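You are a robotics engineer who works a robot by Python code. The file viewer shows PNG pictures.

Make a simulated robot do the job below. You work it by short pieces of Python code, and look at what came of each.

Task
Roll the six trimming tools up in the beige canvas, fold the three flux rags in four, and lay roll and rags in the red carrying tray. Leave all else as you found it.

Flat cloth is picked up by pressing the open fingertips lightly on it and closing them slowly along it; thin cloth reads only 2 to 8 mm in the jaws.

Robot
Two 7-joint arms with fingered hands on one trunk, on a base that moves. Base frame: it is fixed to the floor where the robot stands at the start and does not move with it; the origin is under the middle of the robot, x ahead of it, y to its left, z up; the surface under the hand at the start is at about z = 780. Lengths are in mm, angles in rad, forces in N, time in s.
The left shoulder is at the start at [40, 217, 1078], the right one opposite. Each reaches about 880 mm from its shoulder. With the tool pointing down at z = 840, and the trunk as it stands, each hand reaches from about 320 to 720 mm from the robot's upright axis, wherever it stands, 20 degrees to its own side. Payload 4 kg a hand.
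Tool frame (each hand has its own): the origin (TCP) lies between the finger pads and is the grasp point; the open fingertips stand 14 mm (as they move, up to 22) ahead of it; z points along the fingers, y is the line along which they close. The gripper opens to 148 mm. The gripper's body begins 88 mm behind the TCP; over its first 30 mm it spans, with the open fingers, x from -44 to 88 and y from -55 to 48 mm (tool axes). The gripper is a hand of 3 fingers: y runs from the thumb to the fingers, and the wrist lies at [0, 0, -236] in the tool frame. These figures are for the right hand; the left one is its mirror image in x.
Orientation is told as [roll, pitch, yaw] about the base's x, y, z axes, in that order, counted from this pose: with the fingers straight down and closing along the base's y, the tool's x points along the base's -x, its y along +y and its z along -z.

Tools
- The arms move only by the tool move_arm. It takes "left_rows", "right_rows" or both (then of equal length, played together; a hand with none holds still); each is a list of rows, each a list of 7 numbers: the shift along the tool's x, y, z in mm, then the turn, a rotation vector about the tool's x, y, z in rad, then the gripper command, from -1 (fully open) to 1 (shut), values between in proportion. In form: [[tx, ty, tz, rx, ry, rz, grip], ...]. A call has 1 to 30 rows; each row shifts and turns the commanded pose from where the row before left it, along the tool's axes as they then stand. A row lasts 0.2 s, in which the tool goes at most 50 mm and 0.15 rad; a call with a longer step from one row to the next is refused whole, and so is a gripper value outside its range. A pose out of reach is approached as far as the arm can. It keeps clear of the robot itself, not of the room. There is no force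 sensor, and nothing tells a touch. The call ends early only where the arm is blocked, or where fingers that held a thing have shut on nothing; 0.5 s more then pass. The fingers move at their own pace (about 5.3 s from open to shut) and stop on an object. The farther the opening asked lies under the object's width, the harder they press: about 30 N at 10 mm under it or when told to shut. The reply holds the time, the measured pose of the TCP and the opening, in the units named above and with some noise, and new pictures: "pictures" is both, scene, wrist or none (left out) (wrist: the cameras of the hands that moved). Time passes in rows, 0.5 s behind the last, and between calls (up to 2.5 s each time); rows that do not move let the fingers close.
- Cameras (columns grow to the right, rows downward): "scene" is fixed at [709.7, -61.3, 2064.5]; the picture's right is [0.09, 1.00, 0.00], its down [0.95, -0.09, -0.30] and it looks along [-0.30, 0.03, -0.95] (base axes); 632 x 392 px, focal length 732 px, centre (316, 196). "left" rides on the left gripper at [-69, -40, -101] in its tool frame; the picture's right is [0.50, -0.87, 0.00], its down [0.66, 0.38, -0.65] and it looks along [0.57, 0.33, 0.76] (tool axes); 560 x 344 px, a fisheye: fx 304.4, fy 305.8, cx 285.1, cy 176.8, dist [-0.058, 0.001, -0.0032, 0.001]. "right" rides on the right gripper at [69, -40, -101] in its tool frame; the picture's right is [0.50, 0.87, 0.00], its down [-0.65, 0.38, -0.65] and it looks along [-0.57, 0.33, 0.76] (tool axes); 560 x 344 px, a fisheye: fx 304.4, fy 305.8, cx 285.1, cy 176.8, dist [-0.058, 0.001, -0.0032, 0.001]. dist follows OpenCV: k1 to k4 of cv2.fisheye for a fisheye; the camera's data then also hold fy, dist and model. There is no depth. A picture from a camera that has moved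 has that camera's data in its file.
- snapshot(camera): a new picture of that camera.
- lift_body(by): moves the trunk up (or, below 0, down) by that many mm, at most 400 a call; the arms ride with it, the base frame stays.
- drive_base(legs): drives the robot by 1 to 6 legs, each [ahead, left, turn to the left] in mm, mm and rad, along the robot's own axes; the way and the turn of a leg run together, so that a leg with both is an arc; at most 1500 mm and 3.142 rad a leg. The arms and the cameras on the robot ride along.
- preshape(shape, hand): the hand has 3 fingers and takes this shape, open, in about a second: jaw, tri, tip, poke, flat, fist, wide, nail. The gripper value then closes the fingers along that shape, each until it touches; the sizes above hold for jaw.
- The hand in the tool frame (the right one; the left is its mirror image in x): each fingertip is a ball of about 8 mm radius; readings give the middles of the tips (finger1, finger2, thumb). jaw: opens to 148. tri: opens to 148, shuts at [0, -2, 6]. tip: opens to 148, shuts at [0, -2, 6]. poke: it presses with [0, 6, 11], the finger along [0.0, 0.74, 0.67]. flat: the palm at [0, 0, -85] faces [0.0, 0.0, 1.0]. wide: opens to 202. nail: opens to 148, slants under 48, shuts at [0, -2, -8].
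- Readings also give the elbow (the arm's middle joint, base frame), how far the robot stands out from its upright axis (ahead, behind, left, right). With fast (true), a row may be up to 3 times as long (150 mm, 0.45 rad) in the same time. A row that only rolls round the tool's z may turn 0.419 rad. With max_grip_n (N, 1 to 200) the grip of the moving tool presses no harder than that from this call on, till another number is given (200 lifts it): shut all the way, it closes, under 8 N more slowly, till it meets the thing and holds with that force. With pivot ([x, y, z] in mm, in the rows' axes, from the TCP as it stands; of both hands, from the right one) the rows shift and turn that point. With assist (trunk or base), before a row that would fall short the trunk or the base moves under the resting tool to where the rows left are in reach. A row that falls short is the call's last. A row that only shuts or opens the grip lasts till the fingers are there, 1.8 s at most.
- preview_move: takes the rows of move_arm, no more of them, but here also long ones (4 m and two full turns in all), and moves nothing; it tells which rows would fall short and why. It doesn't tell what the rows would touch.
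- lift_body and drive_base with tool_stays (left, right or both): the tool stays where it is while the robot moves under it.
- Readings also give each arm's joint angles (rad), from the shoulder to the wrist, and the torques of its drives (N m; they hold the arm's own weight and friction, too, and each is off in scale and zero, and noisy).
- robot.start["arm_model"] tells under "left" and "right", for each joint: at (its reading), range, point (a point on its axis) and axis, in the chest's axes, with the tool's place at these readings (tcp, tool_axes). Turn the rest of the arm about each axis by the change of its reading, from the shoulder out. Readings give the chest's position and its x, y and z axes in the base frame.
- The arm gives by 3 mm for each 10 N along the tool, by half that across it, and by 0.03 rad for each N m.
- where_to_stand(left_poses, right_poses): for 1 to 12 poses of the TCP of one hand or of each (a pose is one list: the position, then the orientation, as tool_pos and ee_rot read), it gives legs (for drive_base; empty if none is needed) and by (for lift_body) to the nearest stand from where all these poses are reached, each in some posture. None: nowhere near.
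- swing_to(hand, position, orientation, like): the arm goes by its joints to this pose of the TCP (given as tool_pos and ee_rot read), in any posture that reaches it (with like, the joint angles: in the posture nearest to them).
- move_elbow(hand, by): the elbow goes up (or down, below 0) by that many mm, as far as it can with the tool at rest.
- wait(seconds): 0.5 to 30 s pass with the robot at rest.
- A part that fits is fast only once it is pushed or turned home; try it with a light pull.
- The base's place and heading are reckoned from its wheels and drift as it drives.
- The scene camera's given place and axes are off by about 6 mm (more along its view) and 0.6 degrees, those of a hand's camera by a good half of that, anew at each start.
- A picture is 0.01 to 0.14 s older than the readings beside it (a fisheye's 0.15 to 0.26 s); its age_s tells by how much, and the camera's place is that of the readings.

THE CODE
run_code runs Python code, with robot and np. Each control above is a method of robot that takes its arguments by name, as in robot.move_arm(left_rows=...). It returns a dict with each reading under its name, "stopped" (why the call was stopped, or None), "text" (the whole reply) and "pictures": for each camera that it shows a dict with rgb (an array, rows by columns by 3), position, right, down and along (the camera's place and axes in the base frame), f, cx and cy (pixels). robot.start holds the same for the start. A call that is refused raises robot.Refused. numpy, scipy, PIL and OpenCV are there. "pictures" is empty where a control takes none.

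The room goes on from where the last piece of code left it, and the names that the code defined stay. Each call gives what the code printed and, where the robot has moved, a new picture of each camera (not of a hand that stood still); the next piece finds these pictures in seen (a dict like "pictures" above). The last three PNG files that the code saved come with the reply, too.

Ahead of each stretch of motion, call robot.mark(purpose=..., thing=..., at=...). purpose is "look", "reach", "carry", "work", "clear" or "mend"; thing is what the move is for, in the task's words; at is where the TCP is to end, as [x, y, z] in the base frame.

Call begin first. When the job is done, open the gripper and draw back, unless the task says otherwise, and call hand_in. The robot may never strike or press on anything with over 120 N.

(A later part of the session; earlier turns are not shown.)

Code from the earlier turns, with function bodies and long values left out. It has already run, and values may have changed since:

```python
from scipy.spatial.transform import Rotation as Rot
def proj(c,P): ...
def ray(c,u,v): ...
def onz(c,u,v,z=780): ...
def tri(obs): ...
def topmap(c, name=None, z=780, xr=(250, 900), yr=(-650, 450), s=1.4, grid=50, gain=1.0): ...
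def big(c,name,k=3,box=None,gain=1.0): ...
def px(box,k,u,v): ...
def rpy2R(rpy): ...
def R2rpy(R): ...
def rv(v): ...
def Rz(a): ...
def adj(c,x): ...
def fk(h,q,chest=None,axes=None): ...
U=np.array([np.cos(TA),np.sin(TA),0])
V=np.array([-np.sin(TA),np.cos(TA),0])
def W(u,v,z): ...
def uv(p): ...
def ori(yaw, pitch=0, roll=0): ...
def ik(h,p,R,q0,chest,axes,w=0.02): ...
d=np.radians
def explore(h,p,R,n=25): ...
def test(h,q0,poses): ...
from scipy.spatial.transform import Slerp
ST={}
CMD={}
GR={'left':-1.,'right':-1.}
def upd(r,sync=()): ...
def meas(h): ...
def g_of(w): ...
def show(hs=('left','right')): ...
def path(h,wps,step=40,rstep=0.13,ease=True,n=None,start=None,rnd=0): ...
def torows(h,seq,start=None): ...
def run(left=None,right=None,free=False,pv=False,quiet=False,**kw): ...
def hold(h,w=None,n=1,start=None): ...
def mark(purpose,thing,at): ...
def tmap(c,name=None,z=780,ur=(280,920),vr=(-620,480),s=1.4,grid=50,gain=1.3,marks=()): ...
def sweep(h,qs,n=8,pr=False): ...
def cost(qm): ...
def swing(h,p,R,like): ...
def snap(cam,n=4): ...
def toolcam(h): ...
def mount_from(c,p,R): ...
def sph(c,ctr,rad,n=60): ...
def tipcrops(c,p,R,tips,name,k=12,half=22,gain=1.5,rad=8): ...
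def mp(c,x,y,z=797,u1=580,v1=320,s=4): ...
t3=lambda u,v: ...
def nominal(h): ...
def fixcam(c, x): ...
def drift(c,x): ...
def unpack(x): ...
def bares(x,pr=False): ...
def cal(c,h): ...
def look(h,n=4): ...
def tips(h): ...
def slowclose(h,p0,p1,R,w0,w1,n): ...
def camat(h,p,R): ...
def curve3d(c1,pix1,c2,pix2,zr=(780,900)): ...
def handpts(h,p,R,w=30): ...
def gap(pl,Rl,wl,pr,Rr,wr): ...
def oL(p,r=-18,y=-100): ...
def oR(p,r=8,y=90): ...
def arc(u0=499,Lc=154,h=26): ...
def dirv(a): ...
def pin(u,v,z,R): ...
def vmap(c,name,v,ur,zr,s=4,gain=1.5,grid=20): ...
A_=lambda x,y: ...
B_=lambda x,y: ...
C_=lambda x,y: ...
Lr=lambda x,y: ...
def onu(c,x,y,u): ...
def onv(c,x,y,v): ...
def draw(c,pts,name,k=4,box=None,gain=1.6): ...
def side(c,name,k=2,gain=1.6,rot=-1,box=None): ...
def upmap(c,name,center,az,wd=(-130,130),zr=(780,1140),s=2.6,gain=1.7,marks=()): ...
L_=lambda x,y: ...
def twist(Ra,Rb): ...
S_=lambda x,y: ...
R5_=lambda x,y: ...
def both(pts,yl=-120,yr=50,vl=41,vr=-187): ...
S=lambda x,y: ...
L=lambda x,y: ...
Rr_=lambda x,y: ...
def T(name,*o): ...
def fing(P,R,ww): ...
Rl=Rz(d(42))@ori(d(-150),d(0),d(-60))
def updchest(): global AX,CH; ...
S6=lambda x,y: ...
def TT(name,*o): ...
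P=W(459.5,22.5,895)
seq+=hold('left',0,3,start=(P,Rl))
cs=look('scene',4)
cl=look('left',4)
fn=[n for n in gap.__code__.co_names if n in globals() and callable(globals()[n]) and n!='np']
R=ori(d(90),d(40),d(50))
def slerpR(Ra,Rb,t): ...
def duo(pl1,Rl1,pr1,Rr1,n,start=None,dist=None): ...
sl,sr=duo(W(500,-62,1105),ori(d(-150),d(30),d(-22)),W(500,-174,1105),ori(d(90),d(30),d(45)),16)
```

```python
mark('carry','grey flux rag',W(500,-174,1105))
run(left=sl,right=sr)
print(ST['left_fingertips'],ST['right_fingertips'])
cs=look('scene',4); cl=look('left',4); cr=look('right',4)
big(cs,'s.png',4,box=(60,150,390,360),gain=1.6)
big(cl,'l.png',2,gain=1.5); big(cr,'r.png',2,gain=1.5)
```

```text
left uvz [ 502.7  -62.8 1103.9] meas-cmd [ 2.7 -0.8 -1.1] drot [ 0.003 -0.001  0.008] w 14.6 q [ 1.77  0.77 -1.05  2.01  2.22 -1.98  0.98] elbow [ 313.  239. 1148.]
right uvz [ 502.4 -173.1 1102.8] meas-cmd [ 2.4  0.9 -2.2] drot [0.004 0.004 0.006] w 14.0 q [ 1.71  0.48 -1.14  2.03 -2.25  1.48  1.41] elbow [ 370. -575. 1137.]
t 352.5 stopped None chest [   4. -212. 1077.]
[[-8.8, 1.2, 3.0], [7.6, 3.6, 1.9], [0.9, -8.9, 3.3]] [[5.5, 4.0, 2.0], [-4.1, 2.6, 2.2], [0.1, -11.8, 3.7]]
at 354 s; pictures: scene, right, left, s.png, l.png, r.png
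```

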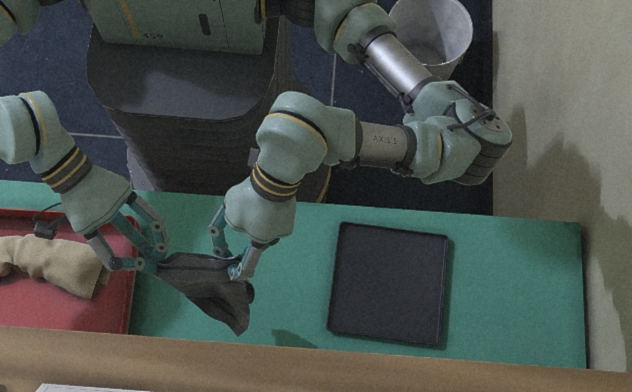

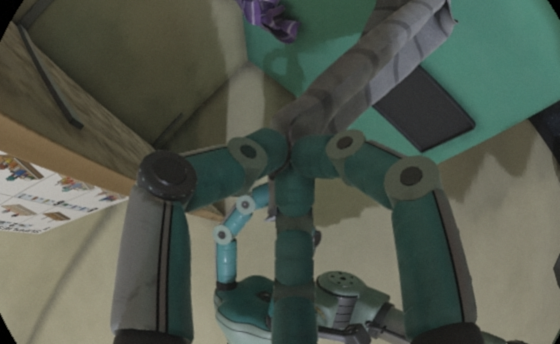

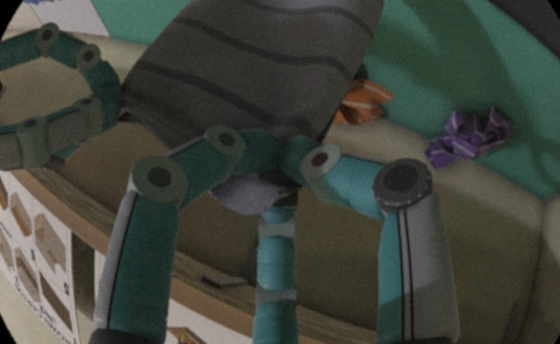

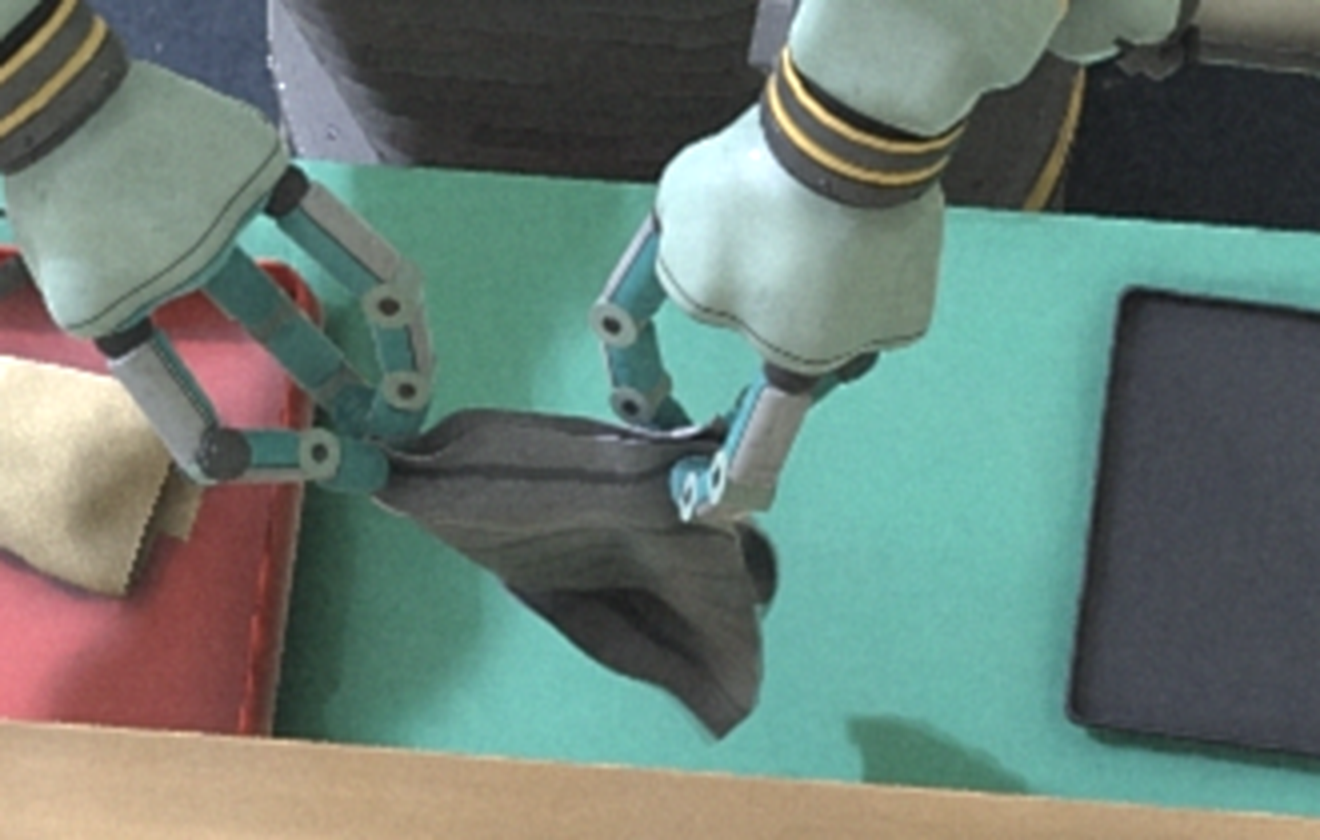

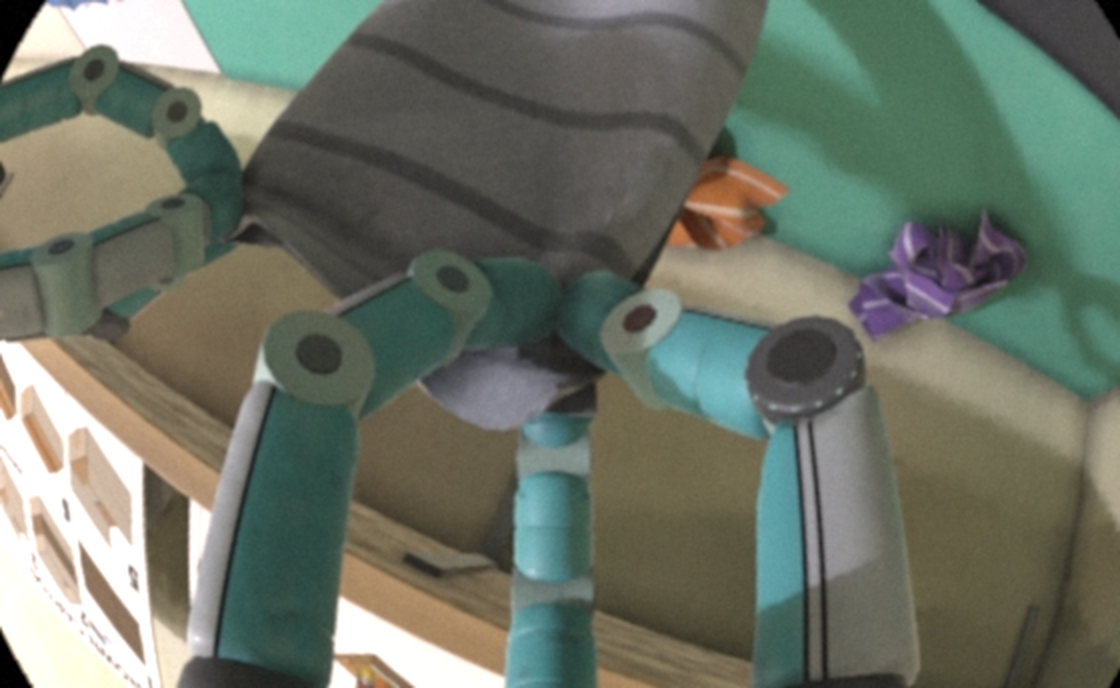

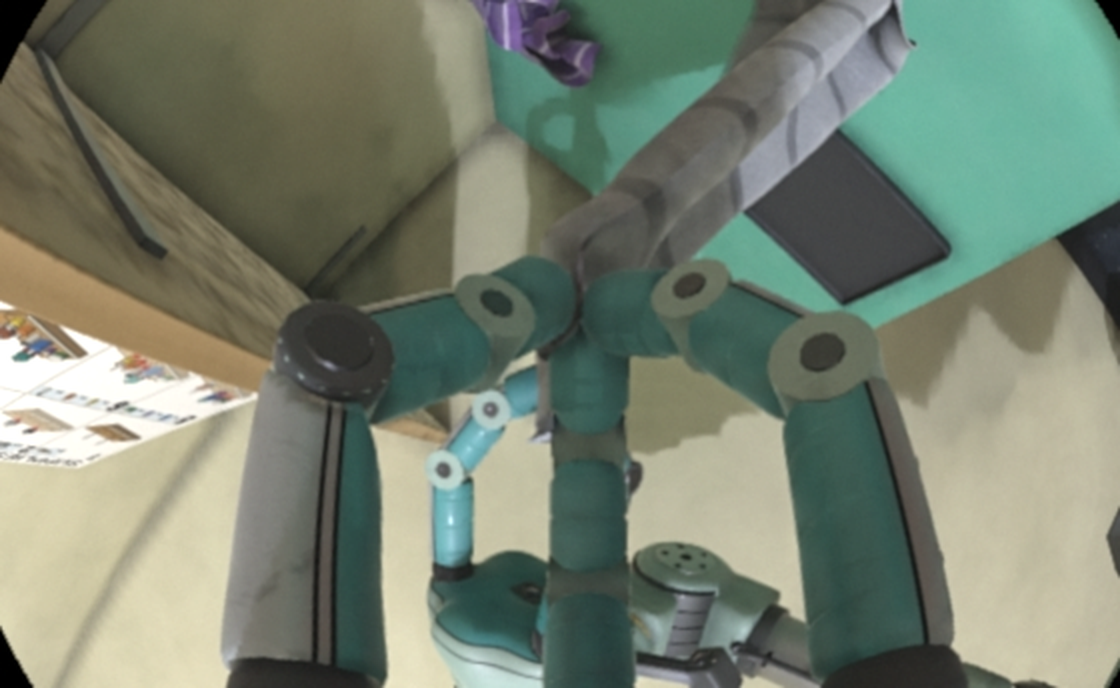

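```python
cs=look('scene',10); cl=look('left',8); cr=look('right',8)
big(cs,'s.png',9,box=(140,235,280,345),gain=2.6)
big(cr,'r.png',6,box=(260,0,480,160),gain=1.7)
big(cl,'l.png',4,box=(100,0,420,230),gain=2.0)
```

```text
at 354 s; pictures: s.png, r.png, l.png
```

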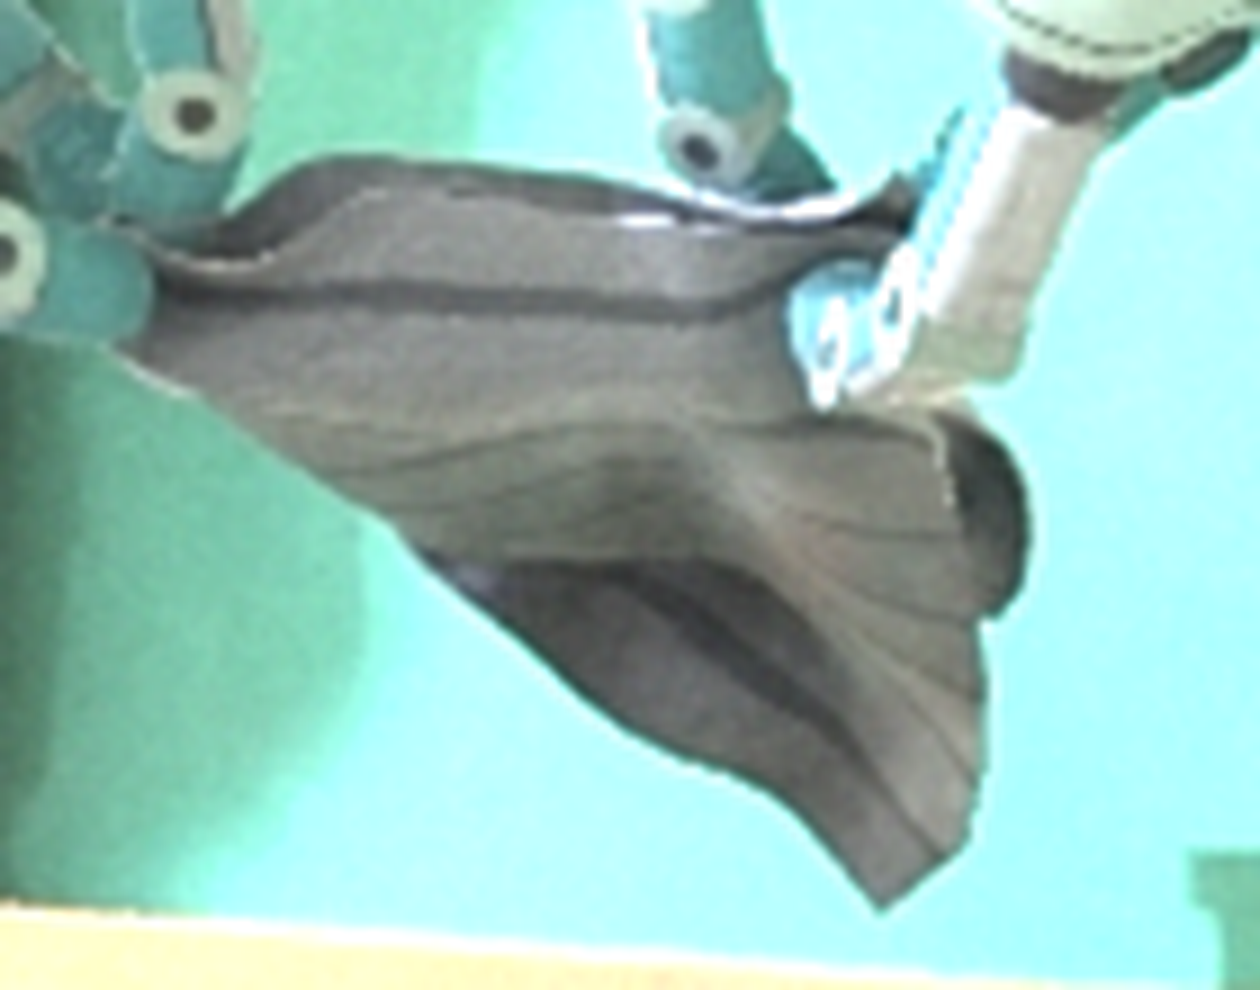

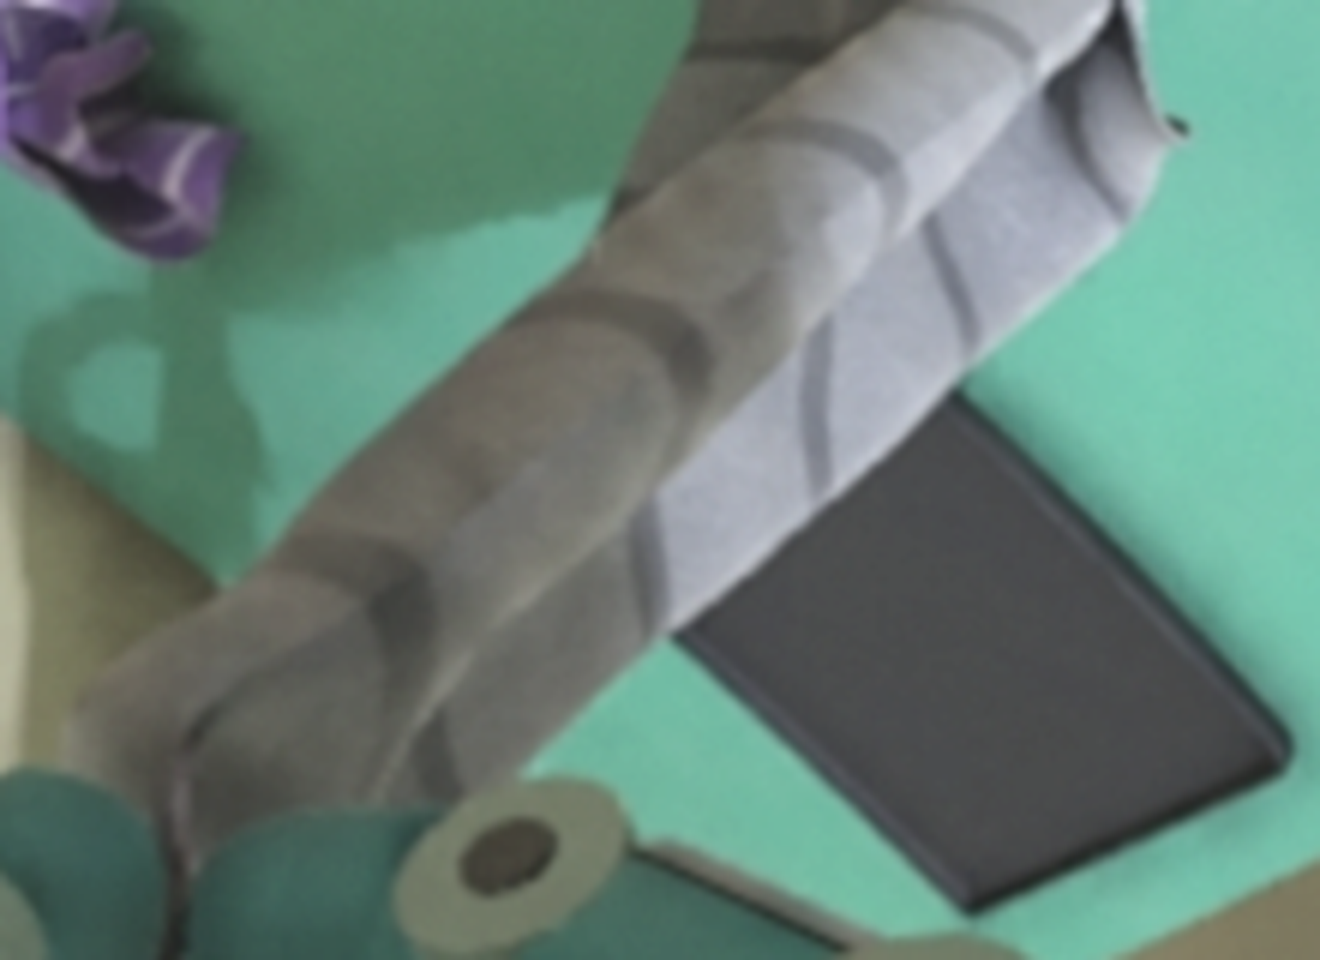

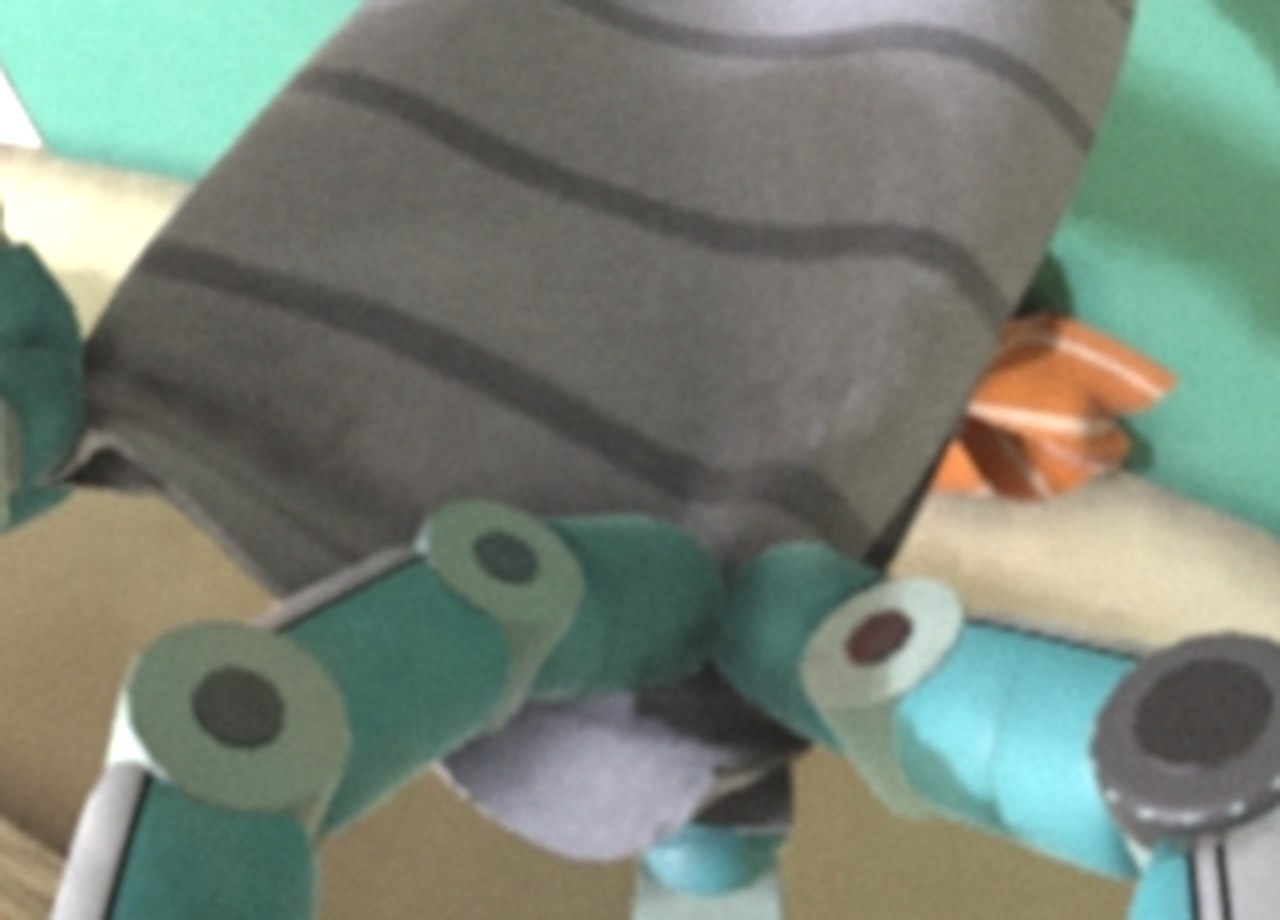

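```python
S9=lambda x,y:(cs,140+x/9-0.5,235+y/9-0.5)
R6=lambda x,y:(cr,260+x/6-0.5,0+y/6-0.5)
L4=lambda x,y:(cl,100+x/4-0.5,0+y/4-0.5)
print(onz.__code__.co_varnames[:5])
for nm,q in [('farcorner',(880,908)),('mid',(620,715)),('foldc',(420,550)),('nearedge',(1028,520)),('ne2',(985,618))]:
    c_,x,y=S9(*q); print(nm,[np.round(uv(onz(c_,x,y,z_)),0) for z_ in (845,870)])
# right camera: near layer's lowest corner & silhouettes on planes v=const
for nm,q in [('tip',(1185,128)),('s7',(1120,218)),('s6',(972,355)),('s5',(825,500)),('s4',(660,625)),('far5',(690,50)),('far4',(615,195))]:
    c_,x,y=R6(*q); print(nm,[np.round(uv(onv(c_,x,y,v_)),0) for v_ in (-50,-80,-110)])
for nm,q in [('f2',(340,540)),('f3',(600,300)),('f4',(820,130)),('f5',(960,10))]:
    c_,x,y=R6(*q); print(nm,[np.round(uv(onv(c_,x,y,v_)),0) for v_ in (-175,-165)])
TT('fold s3',R6(640,312),L4(305,78)); TT('fold s2',R6(370,548),L4(150,258))
```

```text
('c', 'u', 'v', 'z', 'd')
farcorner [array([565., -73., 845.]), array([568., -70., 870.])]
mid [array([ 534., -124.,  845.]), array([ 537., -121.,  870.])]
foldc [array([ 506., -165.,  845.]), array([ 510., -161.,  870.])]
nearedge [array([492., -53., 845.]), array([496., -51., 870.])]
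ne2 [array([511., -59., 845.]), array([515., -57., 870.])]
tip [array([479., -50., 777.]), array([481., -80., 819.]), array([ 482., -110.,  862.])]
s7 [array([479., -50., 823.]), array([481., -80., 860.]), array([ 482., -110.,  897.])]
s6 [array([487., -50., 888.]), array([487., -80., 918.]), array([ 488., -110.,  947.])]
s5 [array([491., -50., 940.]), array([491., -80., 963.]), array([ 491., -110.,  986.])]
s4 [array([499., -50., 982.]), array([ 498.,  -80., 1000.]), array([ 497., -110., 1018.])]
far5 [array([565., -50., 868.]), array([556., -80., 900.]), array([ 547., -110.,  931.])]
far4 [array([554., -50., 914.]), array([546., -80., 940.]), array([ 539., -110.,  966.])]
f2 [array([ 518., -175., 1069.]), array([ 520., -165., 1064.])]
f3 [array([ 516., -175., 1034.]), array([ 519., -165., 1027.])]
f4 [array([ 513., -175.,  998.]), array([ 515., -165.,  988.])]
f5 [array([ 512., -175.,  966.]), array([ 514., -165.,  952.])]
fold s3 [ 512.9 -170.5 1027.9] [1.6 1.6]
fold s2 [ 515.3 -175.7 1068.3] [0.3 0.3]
at 354 s; pictures: none, as the robot has not moved
```

```python
def hp(h,p,R,w=15):
    o=handpts(h,p,R,w); return o
o=hp('left',*CMD['left']); print(type(o), np.shape(o[0]) if isinstance(o,tuple) else np.shape(o))
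RL=lambda pit,rol: ori(d(-150),d(pit),d(rol))
RR=lambda pit,rol: ori(d(90),d(pit),d(rol))
mark('carry','grey flux rag',W(535,-424,1115))
sl=path('left',[(W(515,-170,1122),RL(33,-21)),(W(535,-310,1115),RL(38,-20))],n=12,rnd=30)
sr=path('right',[(W(515,-284,1122),RR(33,43)),(W(535,-424,1115),RR(38,40))],n=12,rnd=30)
print([round(np.linalg.norm(a_[0]-b_[0])) for a_,b_ in zip(sl,sr)])
def shelfgap(h,p,R,w=15):
    o=handpts(h,p,R,w)
    P_,r_=(o if isinstance(o,tuple) else (np.array(o)[:,:3],np.array(o)[:,3]))
    P_=np.array(P_); u_=P_@U; z_=P_[:,2]
    du=np.maximum(610-u_,0); dz=np.maximum(np.maximum(1175-z_,z_-1205),0)
    return round(float((np.hypot(du,dz)-np.array(r_)).min()))
print(shelfgap('left',*sl[-1][:2]),shelfgap('right',*sr[-1][:2]))
for pit in (35,42,50): print(pit,shelfgap('left',W(620,-310,1065),RL(pit,-20)),shelfgap('right',W(620,-424,1065),RR(pit,40)))
```

```text
<class 'tuple'> (27, 3)
[112, 112, 112, 113, 113, 113, 113, 113, 114, 114, 114, 114]
51 53
35 13 21
42 23 33
50 32 44
at 354 s; pictures: none, as the robot has not moved
```

```python
run(left=sl,right=sr)
print(ST['left_fingertips'],ST['right_fingertips'])
cs=look('scene',4); cl=look('left',6); cr=look('right',6)
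big(cl,'l.png',2,gain=1.5); big(cr,'r.png',2,gain=1.5)
```

```text
left uvz [ 539.3 -309.8 1113.9] meas-cmd [ 4.3  0.2 -1.1] drot [-0.     0.004  0.006] w 13.7 q [ 1.86  0.11 -1.23  1.68  1.87 -1.98  1.27] elbow [ 388.   16. 1192.]
right uvz [ 538.6 -423.  1112.6] meas-cmd [ 3.6  1.  -2.4] drot [0.002 0.002 0.001] w 14.0 q [ 1.66  1.03 -1.03  1.98 -1.97  1.45  0.85] elbow [ 246. -730. 1110.]
t 357.6 stopped None chest [   4. -215. 1076.]
[[-9.1, -1.7, 1.6], [5.5, 4.8, 1.8], [0.0, -7.5, 2.4]] [[5.5, 4.0, 2.0], [-4.1, 2.6, 2.2], [0.1, -11.8, 3.7]]
at 358 s; pictures: scene, right, left, l.png, r.png
```

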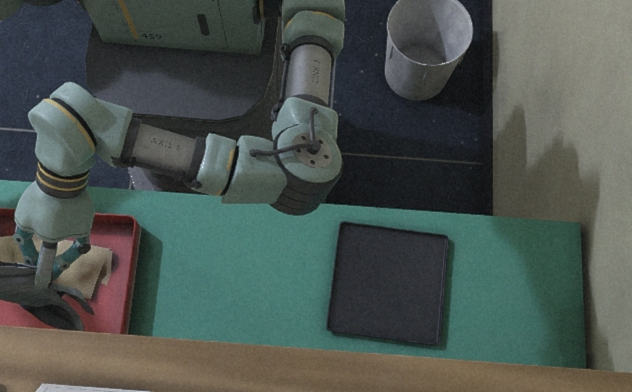

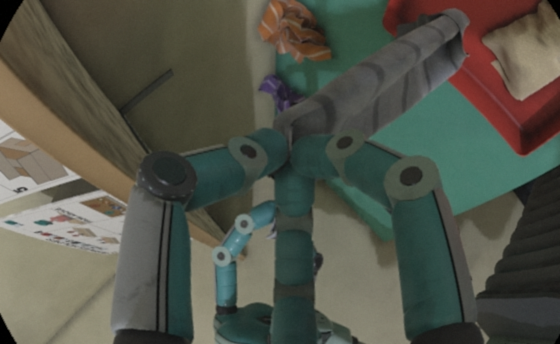

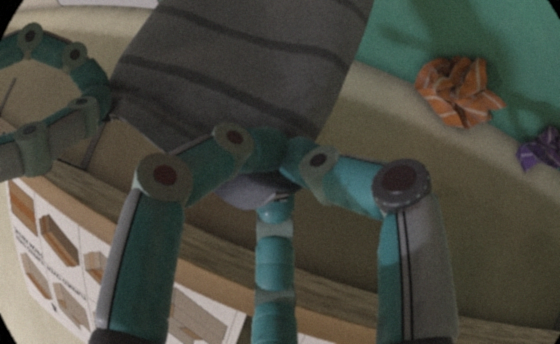

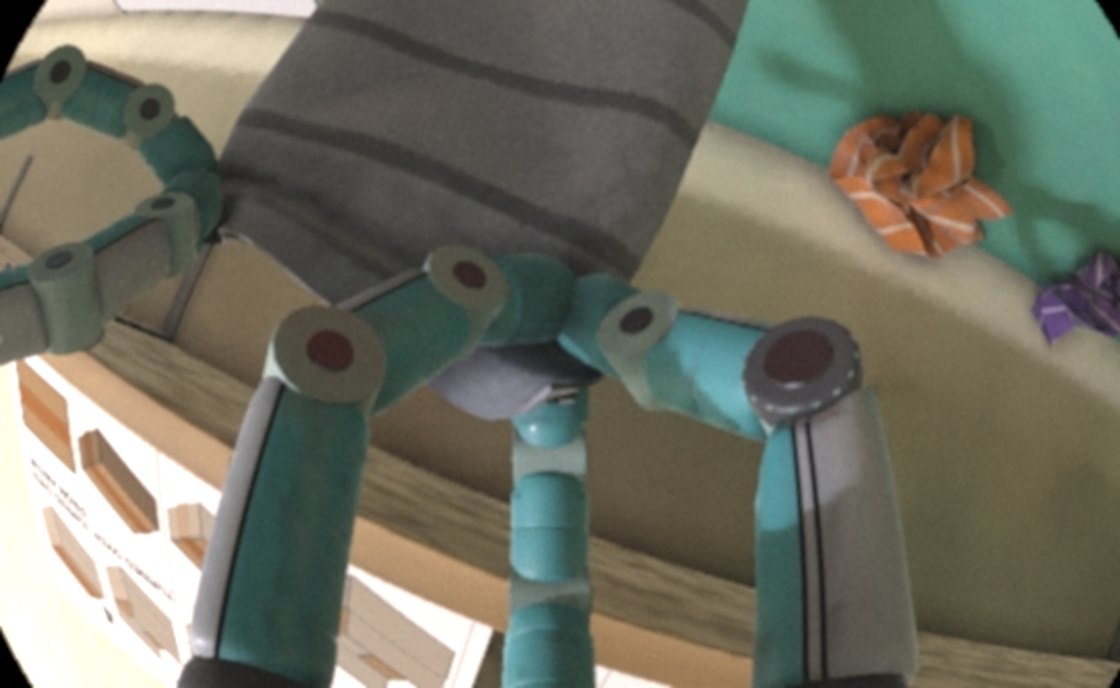

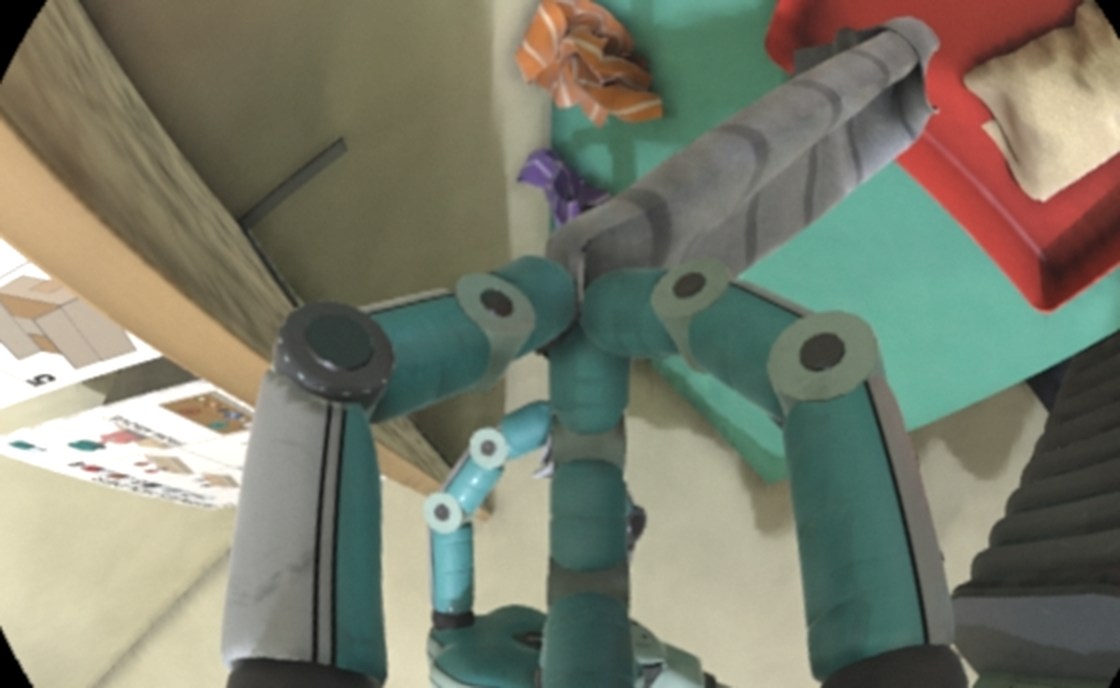

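```python
tmap(cr,'t.png',z=829,ur=(340,700),vr=(-440,-200),s=3,grid=20,gain=1.6)
big(cr,'r.png',8,box=(360,0,500,110),gain=1.8)
big(cl,'l.png',8,box=(200,130,340,240),gain=2.0)
```

```text
at 358 s; pictures: t.png, r.png, l.png
```

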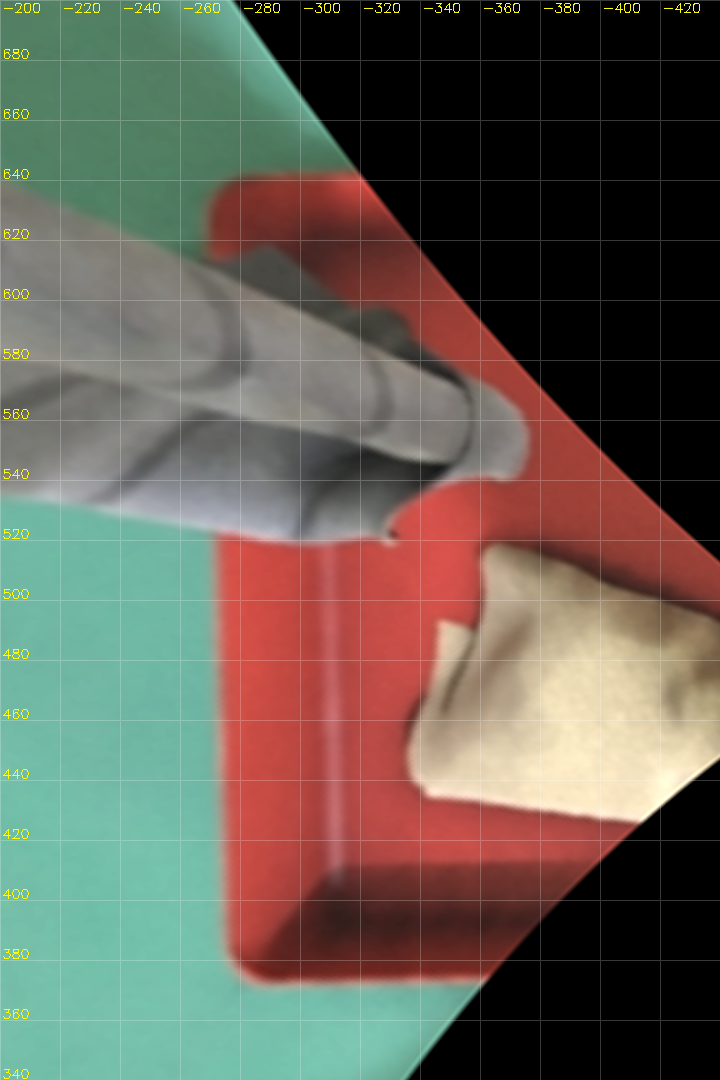

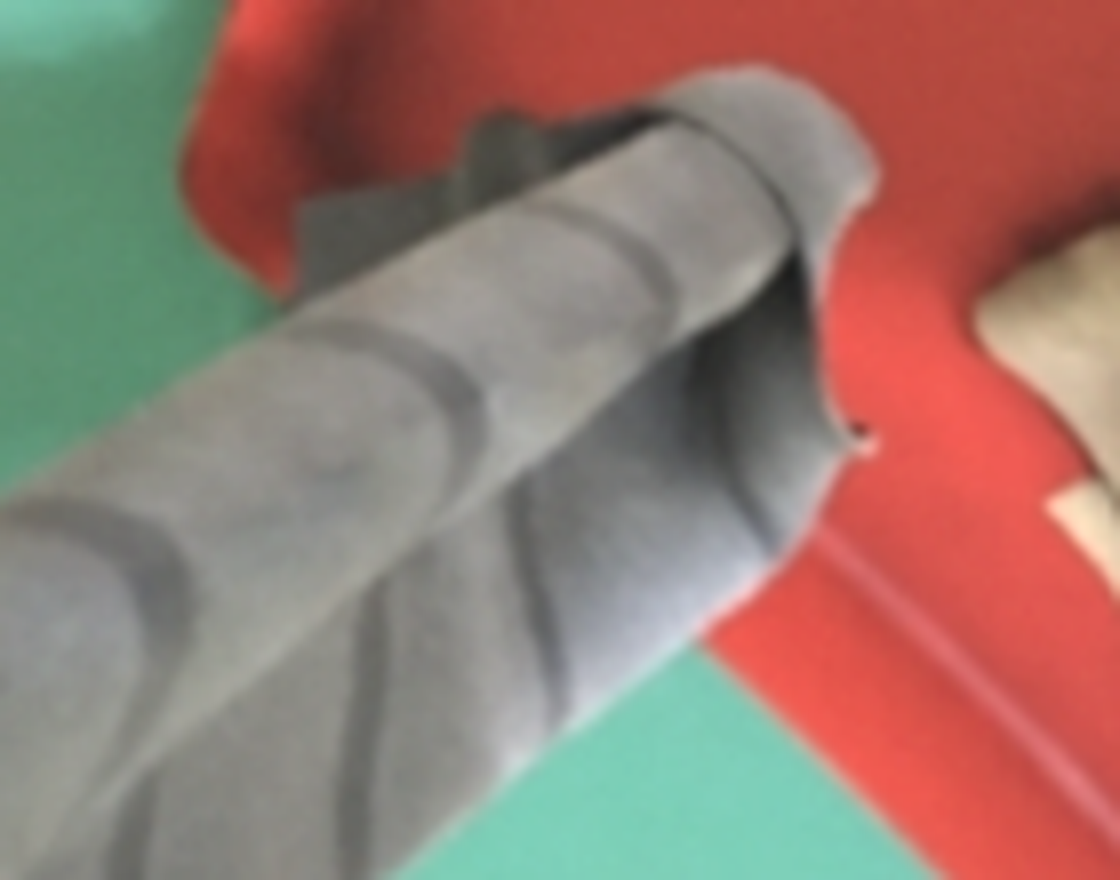

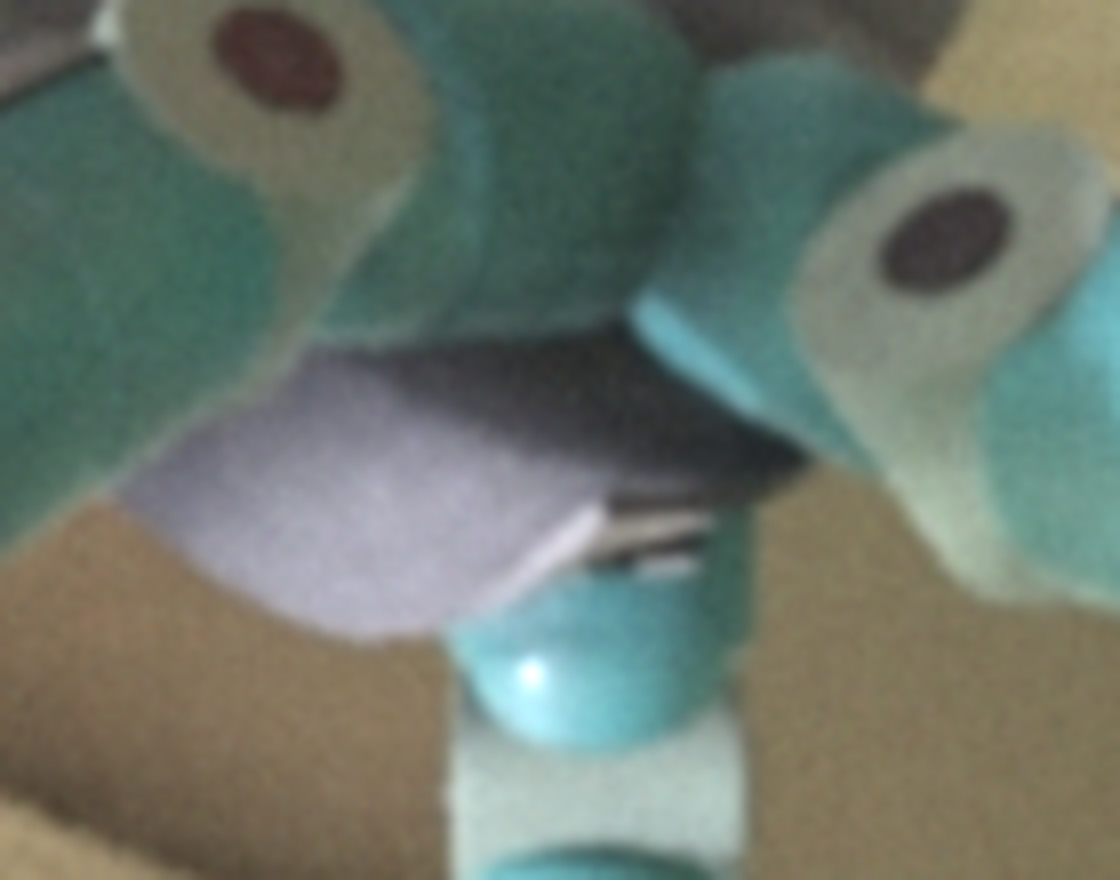

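```python
def two(pts,vl,vr):
    wl=[(W(u_,vl,z_),RL(p_,rl_)) for u_,z_,p_,rl_,rr_ in pts]
    wr=[(W(u_,vr,z_),RR(p_,rr_)) for u_,z_,p_,rl_,rr_ in pts]
    return wl,wr
def twopath(pts,vl,vr,n,rnd=12):
    wl,wr=two(pts,vl,vr)
    sl=path('left',wl,n=n,rnd=rnd)
    # right hand mirrors the left's progress exactly
    sr=path('right',wr,n=n,rnd=rnd)
    sr=[(l[0]+(r_[0]-l[0])@V*V, r_[1], r_[2]) for l,r_ in zip(sl,sr)]
    return sl,sr
sl,sr=twopath([(562,1076,40,-20,40),(616,1060,42,-20,40),(616,1046,41,-20,40)],-316,-428,12)
print([shelfgap('left',*l[:2]) for l in sl],[shelfgap('right',*l[:2]) for l in sr])
print([round(np.linalg.norm(a_[0]-b_[0])) for a_,b_ in zip(sl,sr)])
run(left=sl,right=sr,pv=True)
```

```text
[49, 45, 43, 39, 36, 36, 37, 37, 35, 33, 35, 38] [51, 49, 48, 46, 44, 45, 47, 48, 47, 45, 44, 47]
[114, 113, 113, 113, 113, 112, 112, 112, 112, 112, 112, 112]
12 rows; every row is in reach
left fingertips at the last pose, as now bent (base frame): [[556.0, -415.0, 1039.0], [569.0, -412.0, 1049.0], [561.0, -406.0, 1039.0]]
right fingertips at the last pose, as now bent (base frame): [[540.0, -522.0, 1036.0], [542.0, -515.0, 1043.0], [552.0, -525.0, 1046.0]]
at 358 s; pictures: scene
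```

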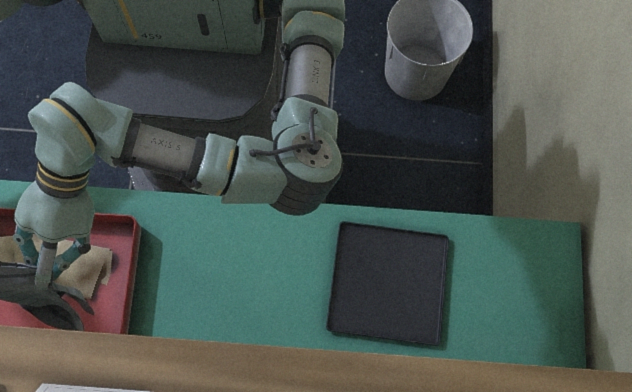

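```python
mark('work','grey flux rag: second fold in the tray',W(616,-428,1046))
sl,sr=twopath([(548,1076,40,-20,40),(614,1060,42,-20,40),(614,1046,41,-20,40)],-316,-428,12)
run(left=sl,right=sr)
print(ST['left_fingertips'],ST['right_fingertips'])
cs=look('scene',4); cl=look('left',6); cr=look('right',6)
big(cr,'r.png',6,box=(330,0,540,150),gain=1.8)
big(cs,'s.png',6,box=(0,220,160,340),gain=1.8)
```

```text
left uvz [ 618.5 -314.7 1045.1] meas-cmd [ 4.5  1.3 -0.9] drot [-0.    -0.005  0.008] w 13.7 q [ 1.65  0.08 -1.23  1.53  1.53 -1.85  1.05] elbow [ 405.    3. 1117.]
right uvz [ 616.6 -426.2 1042.5] meas-cmd [ 2.6  1.8 -3.5] drot [-0.002  0.002  0.004] w 14.0 q [ 1.47  0.96 -1.08  1.83 -2.08  1.24  0.8 ] elbow [ 271. -714. 1069.]
t 361.0 stopped None chest [   5. -215. 1077.]
[[-9.1, -1.7, 1.6], [5.5, 4.8, 1.8], [0.0, -7.5, 2.4]] [[5.5, 4.0, 2.0], [-4.1, 2.6, 2.2], [0.1, -11.8, 3.7]]
at 361 s; pictures: scene, right, left, r.png, s.png
```

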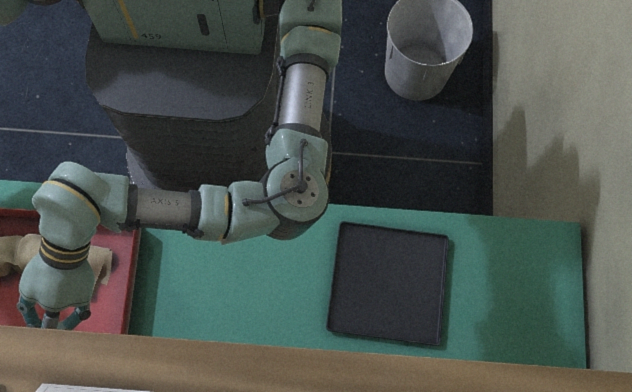

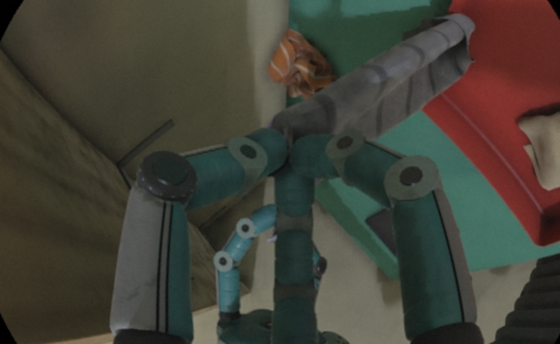

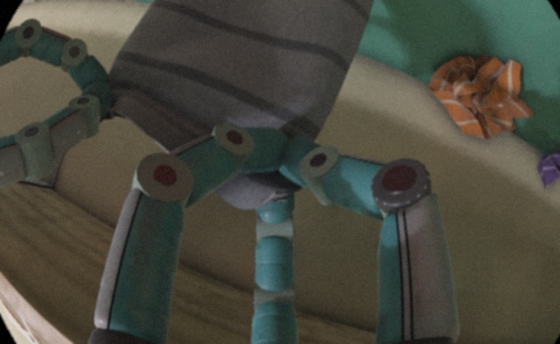

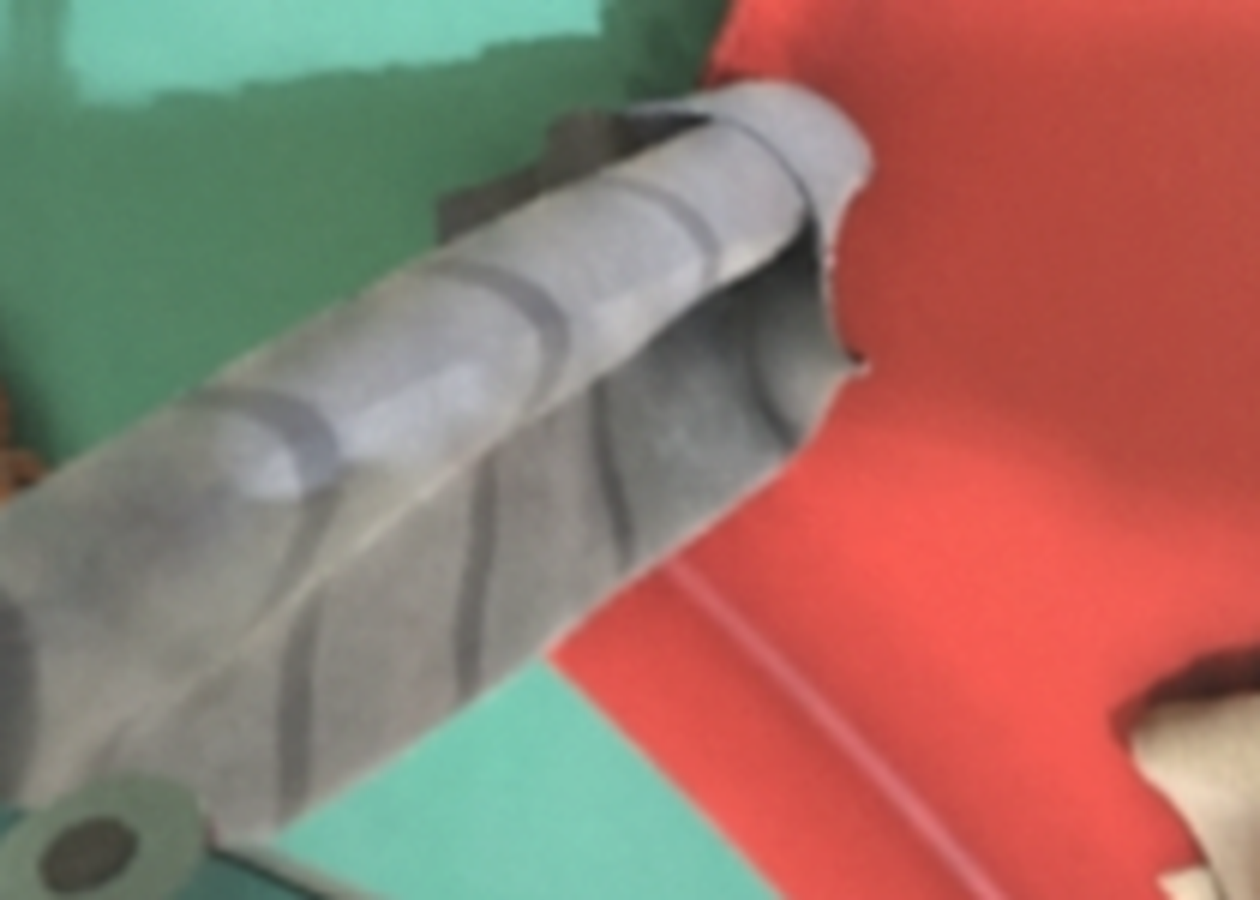

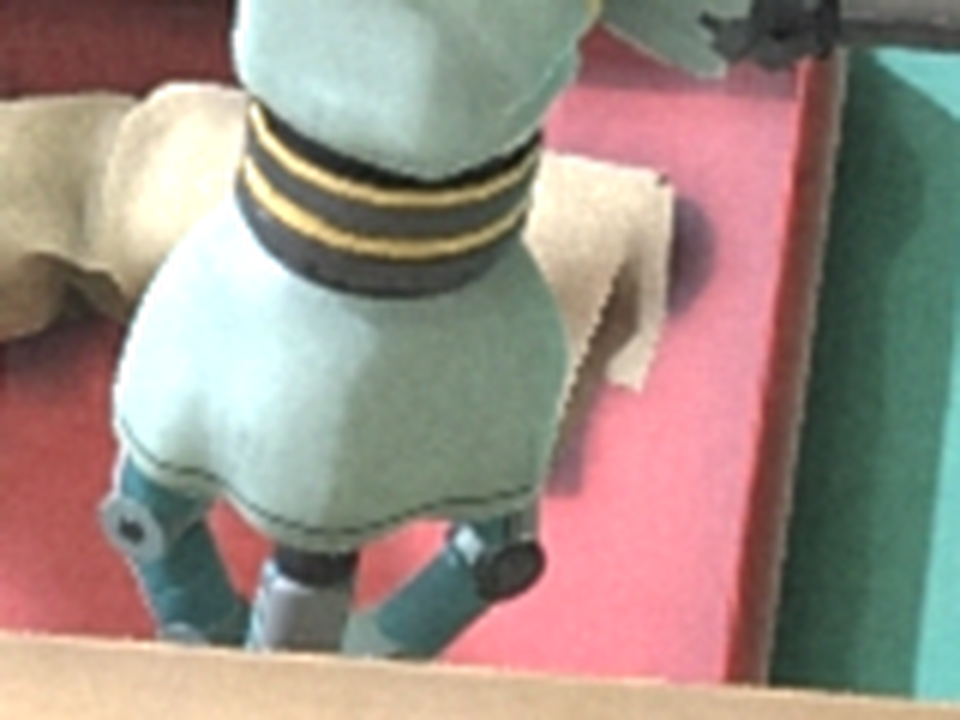

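```python
def rayof(c,x,y):
    o=ray(c,x,y); return o
print(rayof(cr,400,30))
R6=lambda x,y:(cr,330+x/6-0.5,0+y/6-0.5)
# scene-ray points from the earlier hang (TCP right 502,-173,1103), shifted to the present pose
sh=np.array([616.6-502.4,-426.2+173.1,1042.5-1102.8])
def cross2(nm,q,pa,pb):
    pa=W(*(np.array(pa)+sh)); pb=W(*(np.array(pb)+sh)); d1=(pb-pa)/np.linalg.norm(pb-pa)
    o=np.array(cr['position']); p2=onz(*R6(*q),800); d2=(p2-o)/np.linalg.norm(p2-o)
    A=np.array([d1,-d2]).T; t=np.linalg.lstsq(A,o-pa,rcond=None)[0]
    print(nm,np.round(uv(pa+t[0]*d1)),np.round(uv(o+t[1]*d2)))
cross2('far corner',(437,198),(565,-73,845),(568,-70,870))
cross2('mid',(560,115),(534,-124,845),(537,-121,870))
cross2('fold',(790,85),(506,-165,845),(510,-161,870))
for nm,q in [('s3',(15,600)),('s4',(290,415)),('s5',(510,280)),('s6',(670,200)),('s7',(770,150)),('hem',(835,105))]:
    print(nm,[np.round(uv(onv(*R6(*q),v_))) for v_ in (-425,-415,-405)])
for nm,q in [('tip',(865,368)),('n7',(795,450)),('n6',(630,575)),('n5',(465,705)),('n4',(290,820))]:
    print(nm,[np.round(uv(onv(*R6(*q),v_))) for v_ in (-305,-325,-345)])
print(uv(np.array(cr['position'])))
tmap(cr,'t.png',z=829,ur=(480,740),vr=(-460,-200),s=3,grid=20,gain=1.6)
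```

```text
[ 0.37994968  0.54480041 -0.74754983]
far corner [ 682. -324.  805.] [ 686. -326.  805.]
mid [ 653. -372.  828.] [ 663. -377.  827.]
fold [ 627. -411.  829.] [ 632. -413.  829.]
s3 [array([ 631., -425., 1005.]), array([ 635., -415.,  999.]), array([ 638., -405.,  993.])]
s4 [array([ 630., -425.,  969.]), array([ 633., -415.,  960.]), array([ 637., -405.,  951.])]
s5 [array([ 628., -425.,  932.]), array([ 631., -415.,  919.]), array([ 635., -405.,  907.])]
s6 [array([ 625., -425.,  898.]), array([ 628., -415.,  883.]), array([ 631., -405.,  868.])]
s7 [array([ 622., -425.,  871.]), array([ 625., -415.,  853.]), array([ 629., -405.,  836.])]
hem [array([ 622., -425.,  846.]), array([ 625., -415.,  827.]), array([ 628., -405.,  807.])]
tip [array([ 606., -305.,  717.]), array([ 604., -325.,  747.]), array([ 602., -345.,  777.])]
n7 [array([ 605., -305.,  763.]), array([ 603., -325.,  789.]), array([ 601., -345.,  815.])]
n6 [array([ 611., -305.,  831.]), array([ 609., -325.,  851.]), array([ 606., -345.,  872.])]
n5 [array([ 615., -305.,  883.]), array([ 612., -325.,  900.]), array([ 610., -345.,  916.])]
n4 [array([ 620., -305.,  926.]), array([ 617., -325.,  938.]), array([ 614., -345.,  951.])]
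[ 584.24430958 -546.63069805 1079.37304539]
at 361 s; pictures: t.png
```

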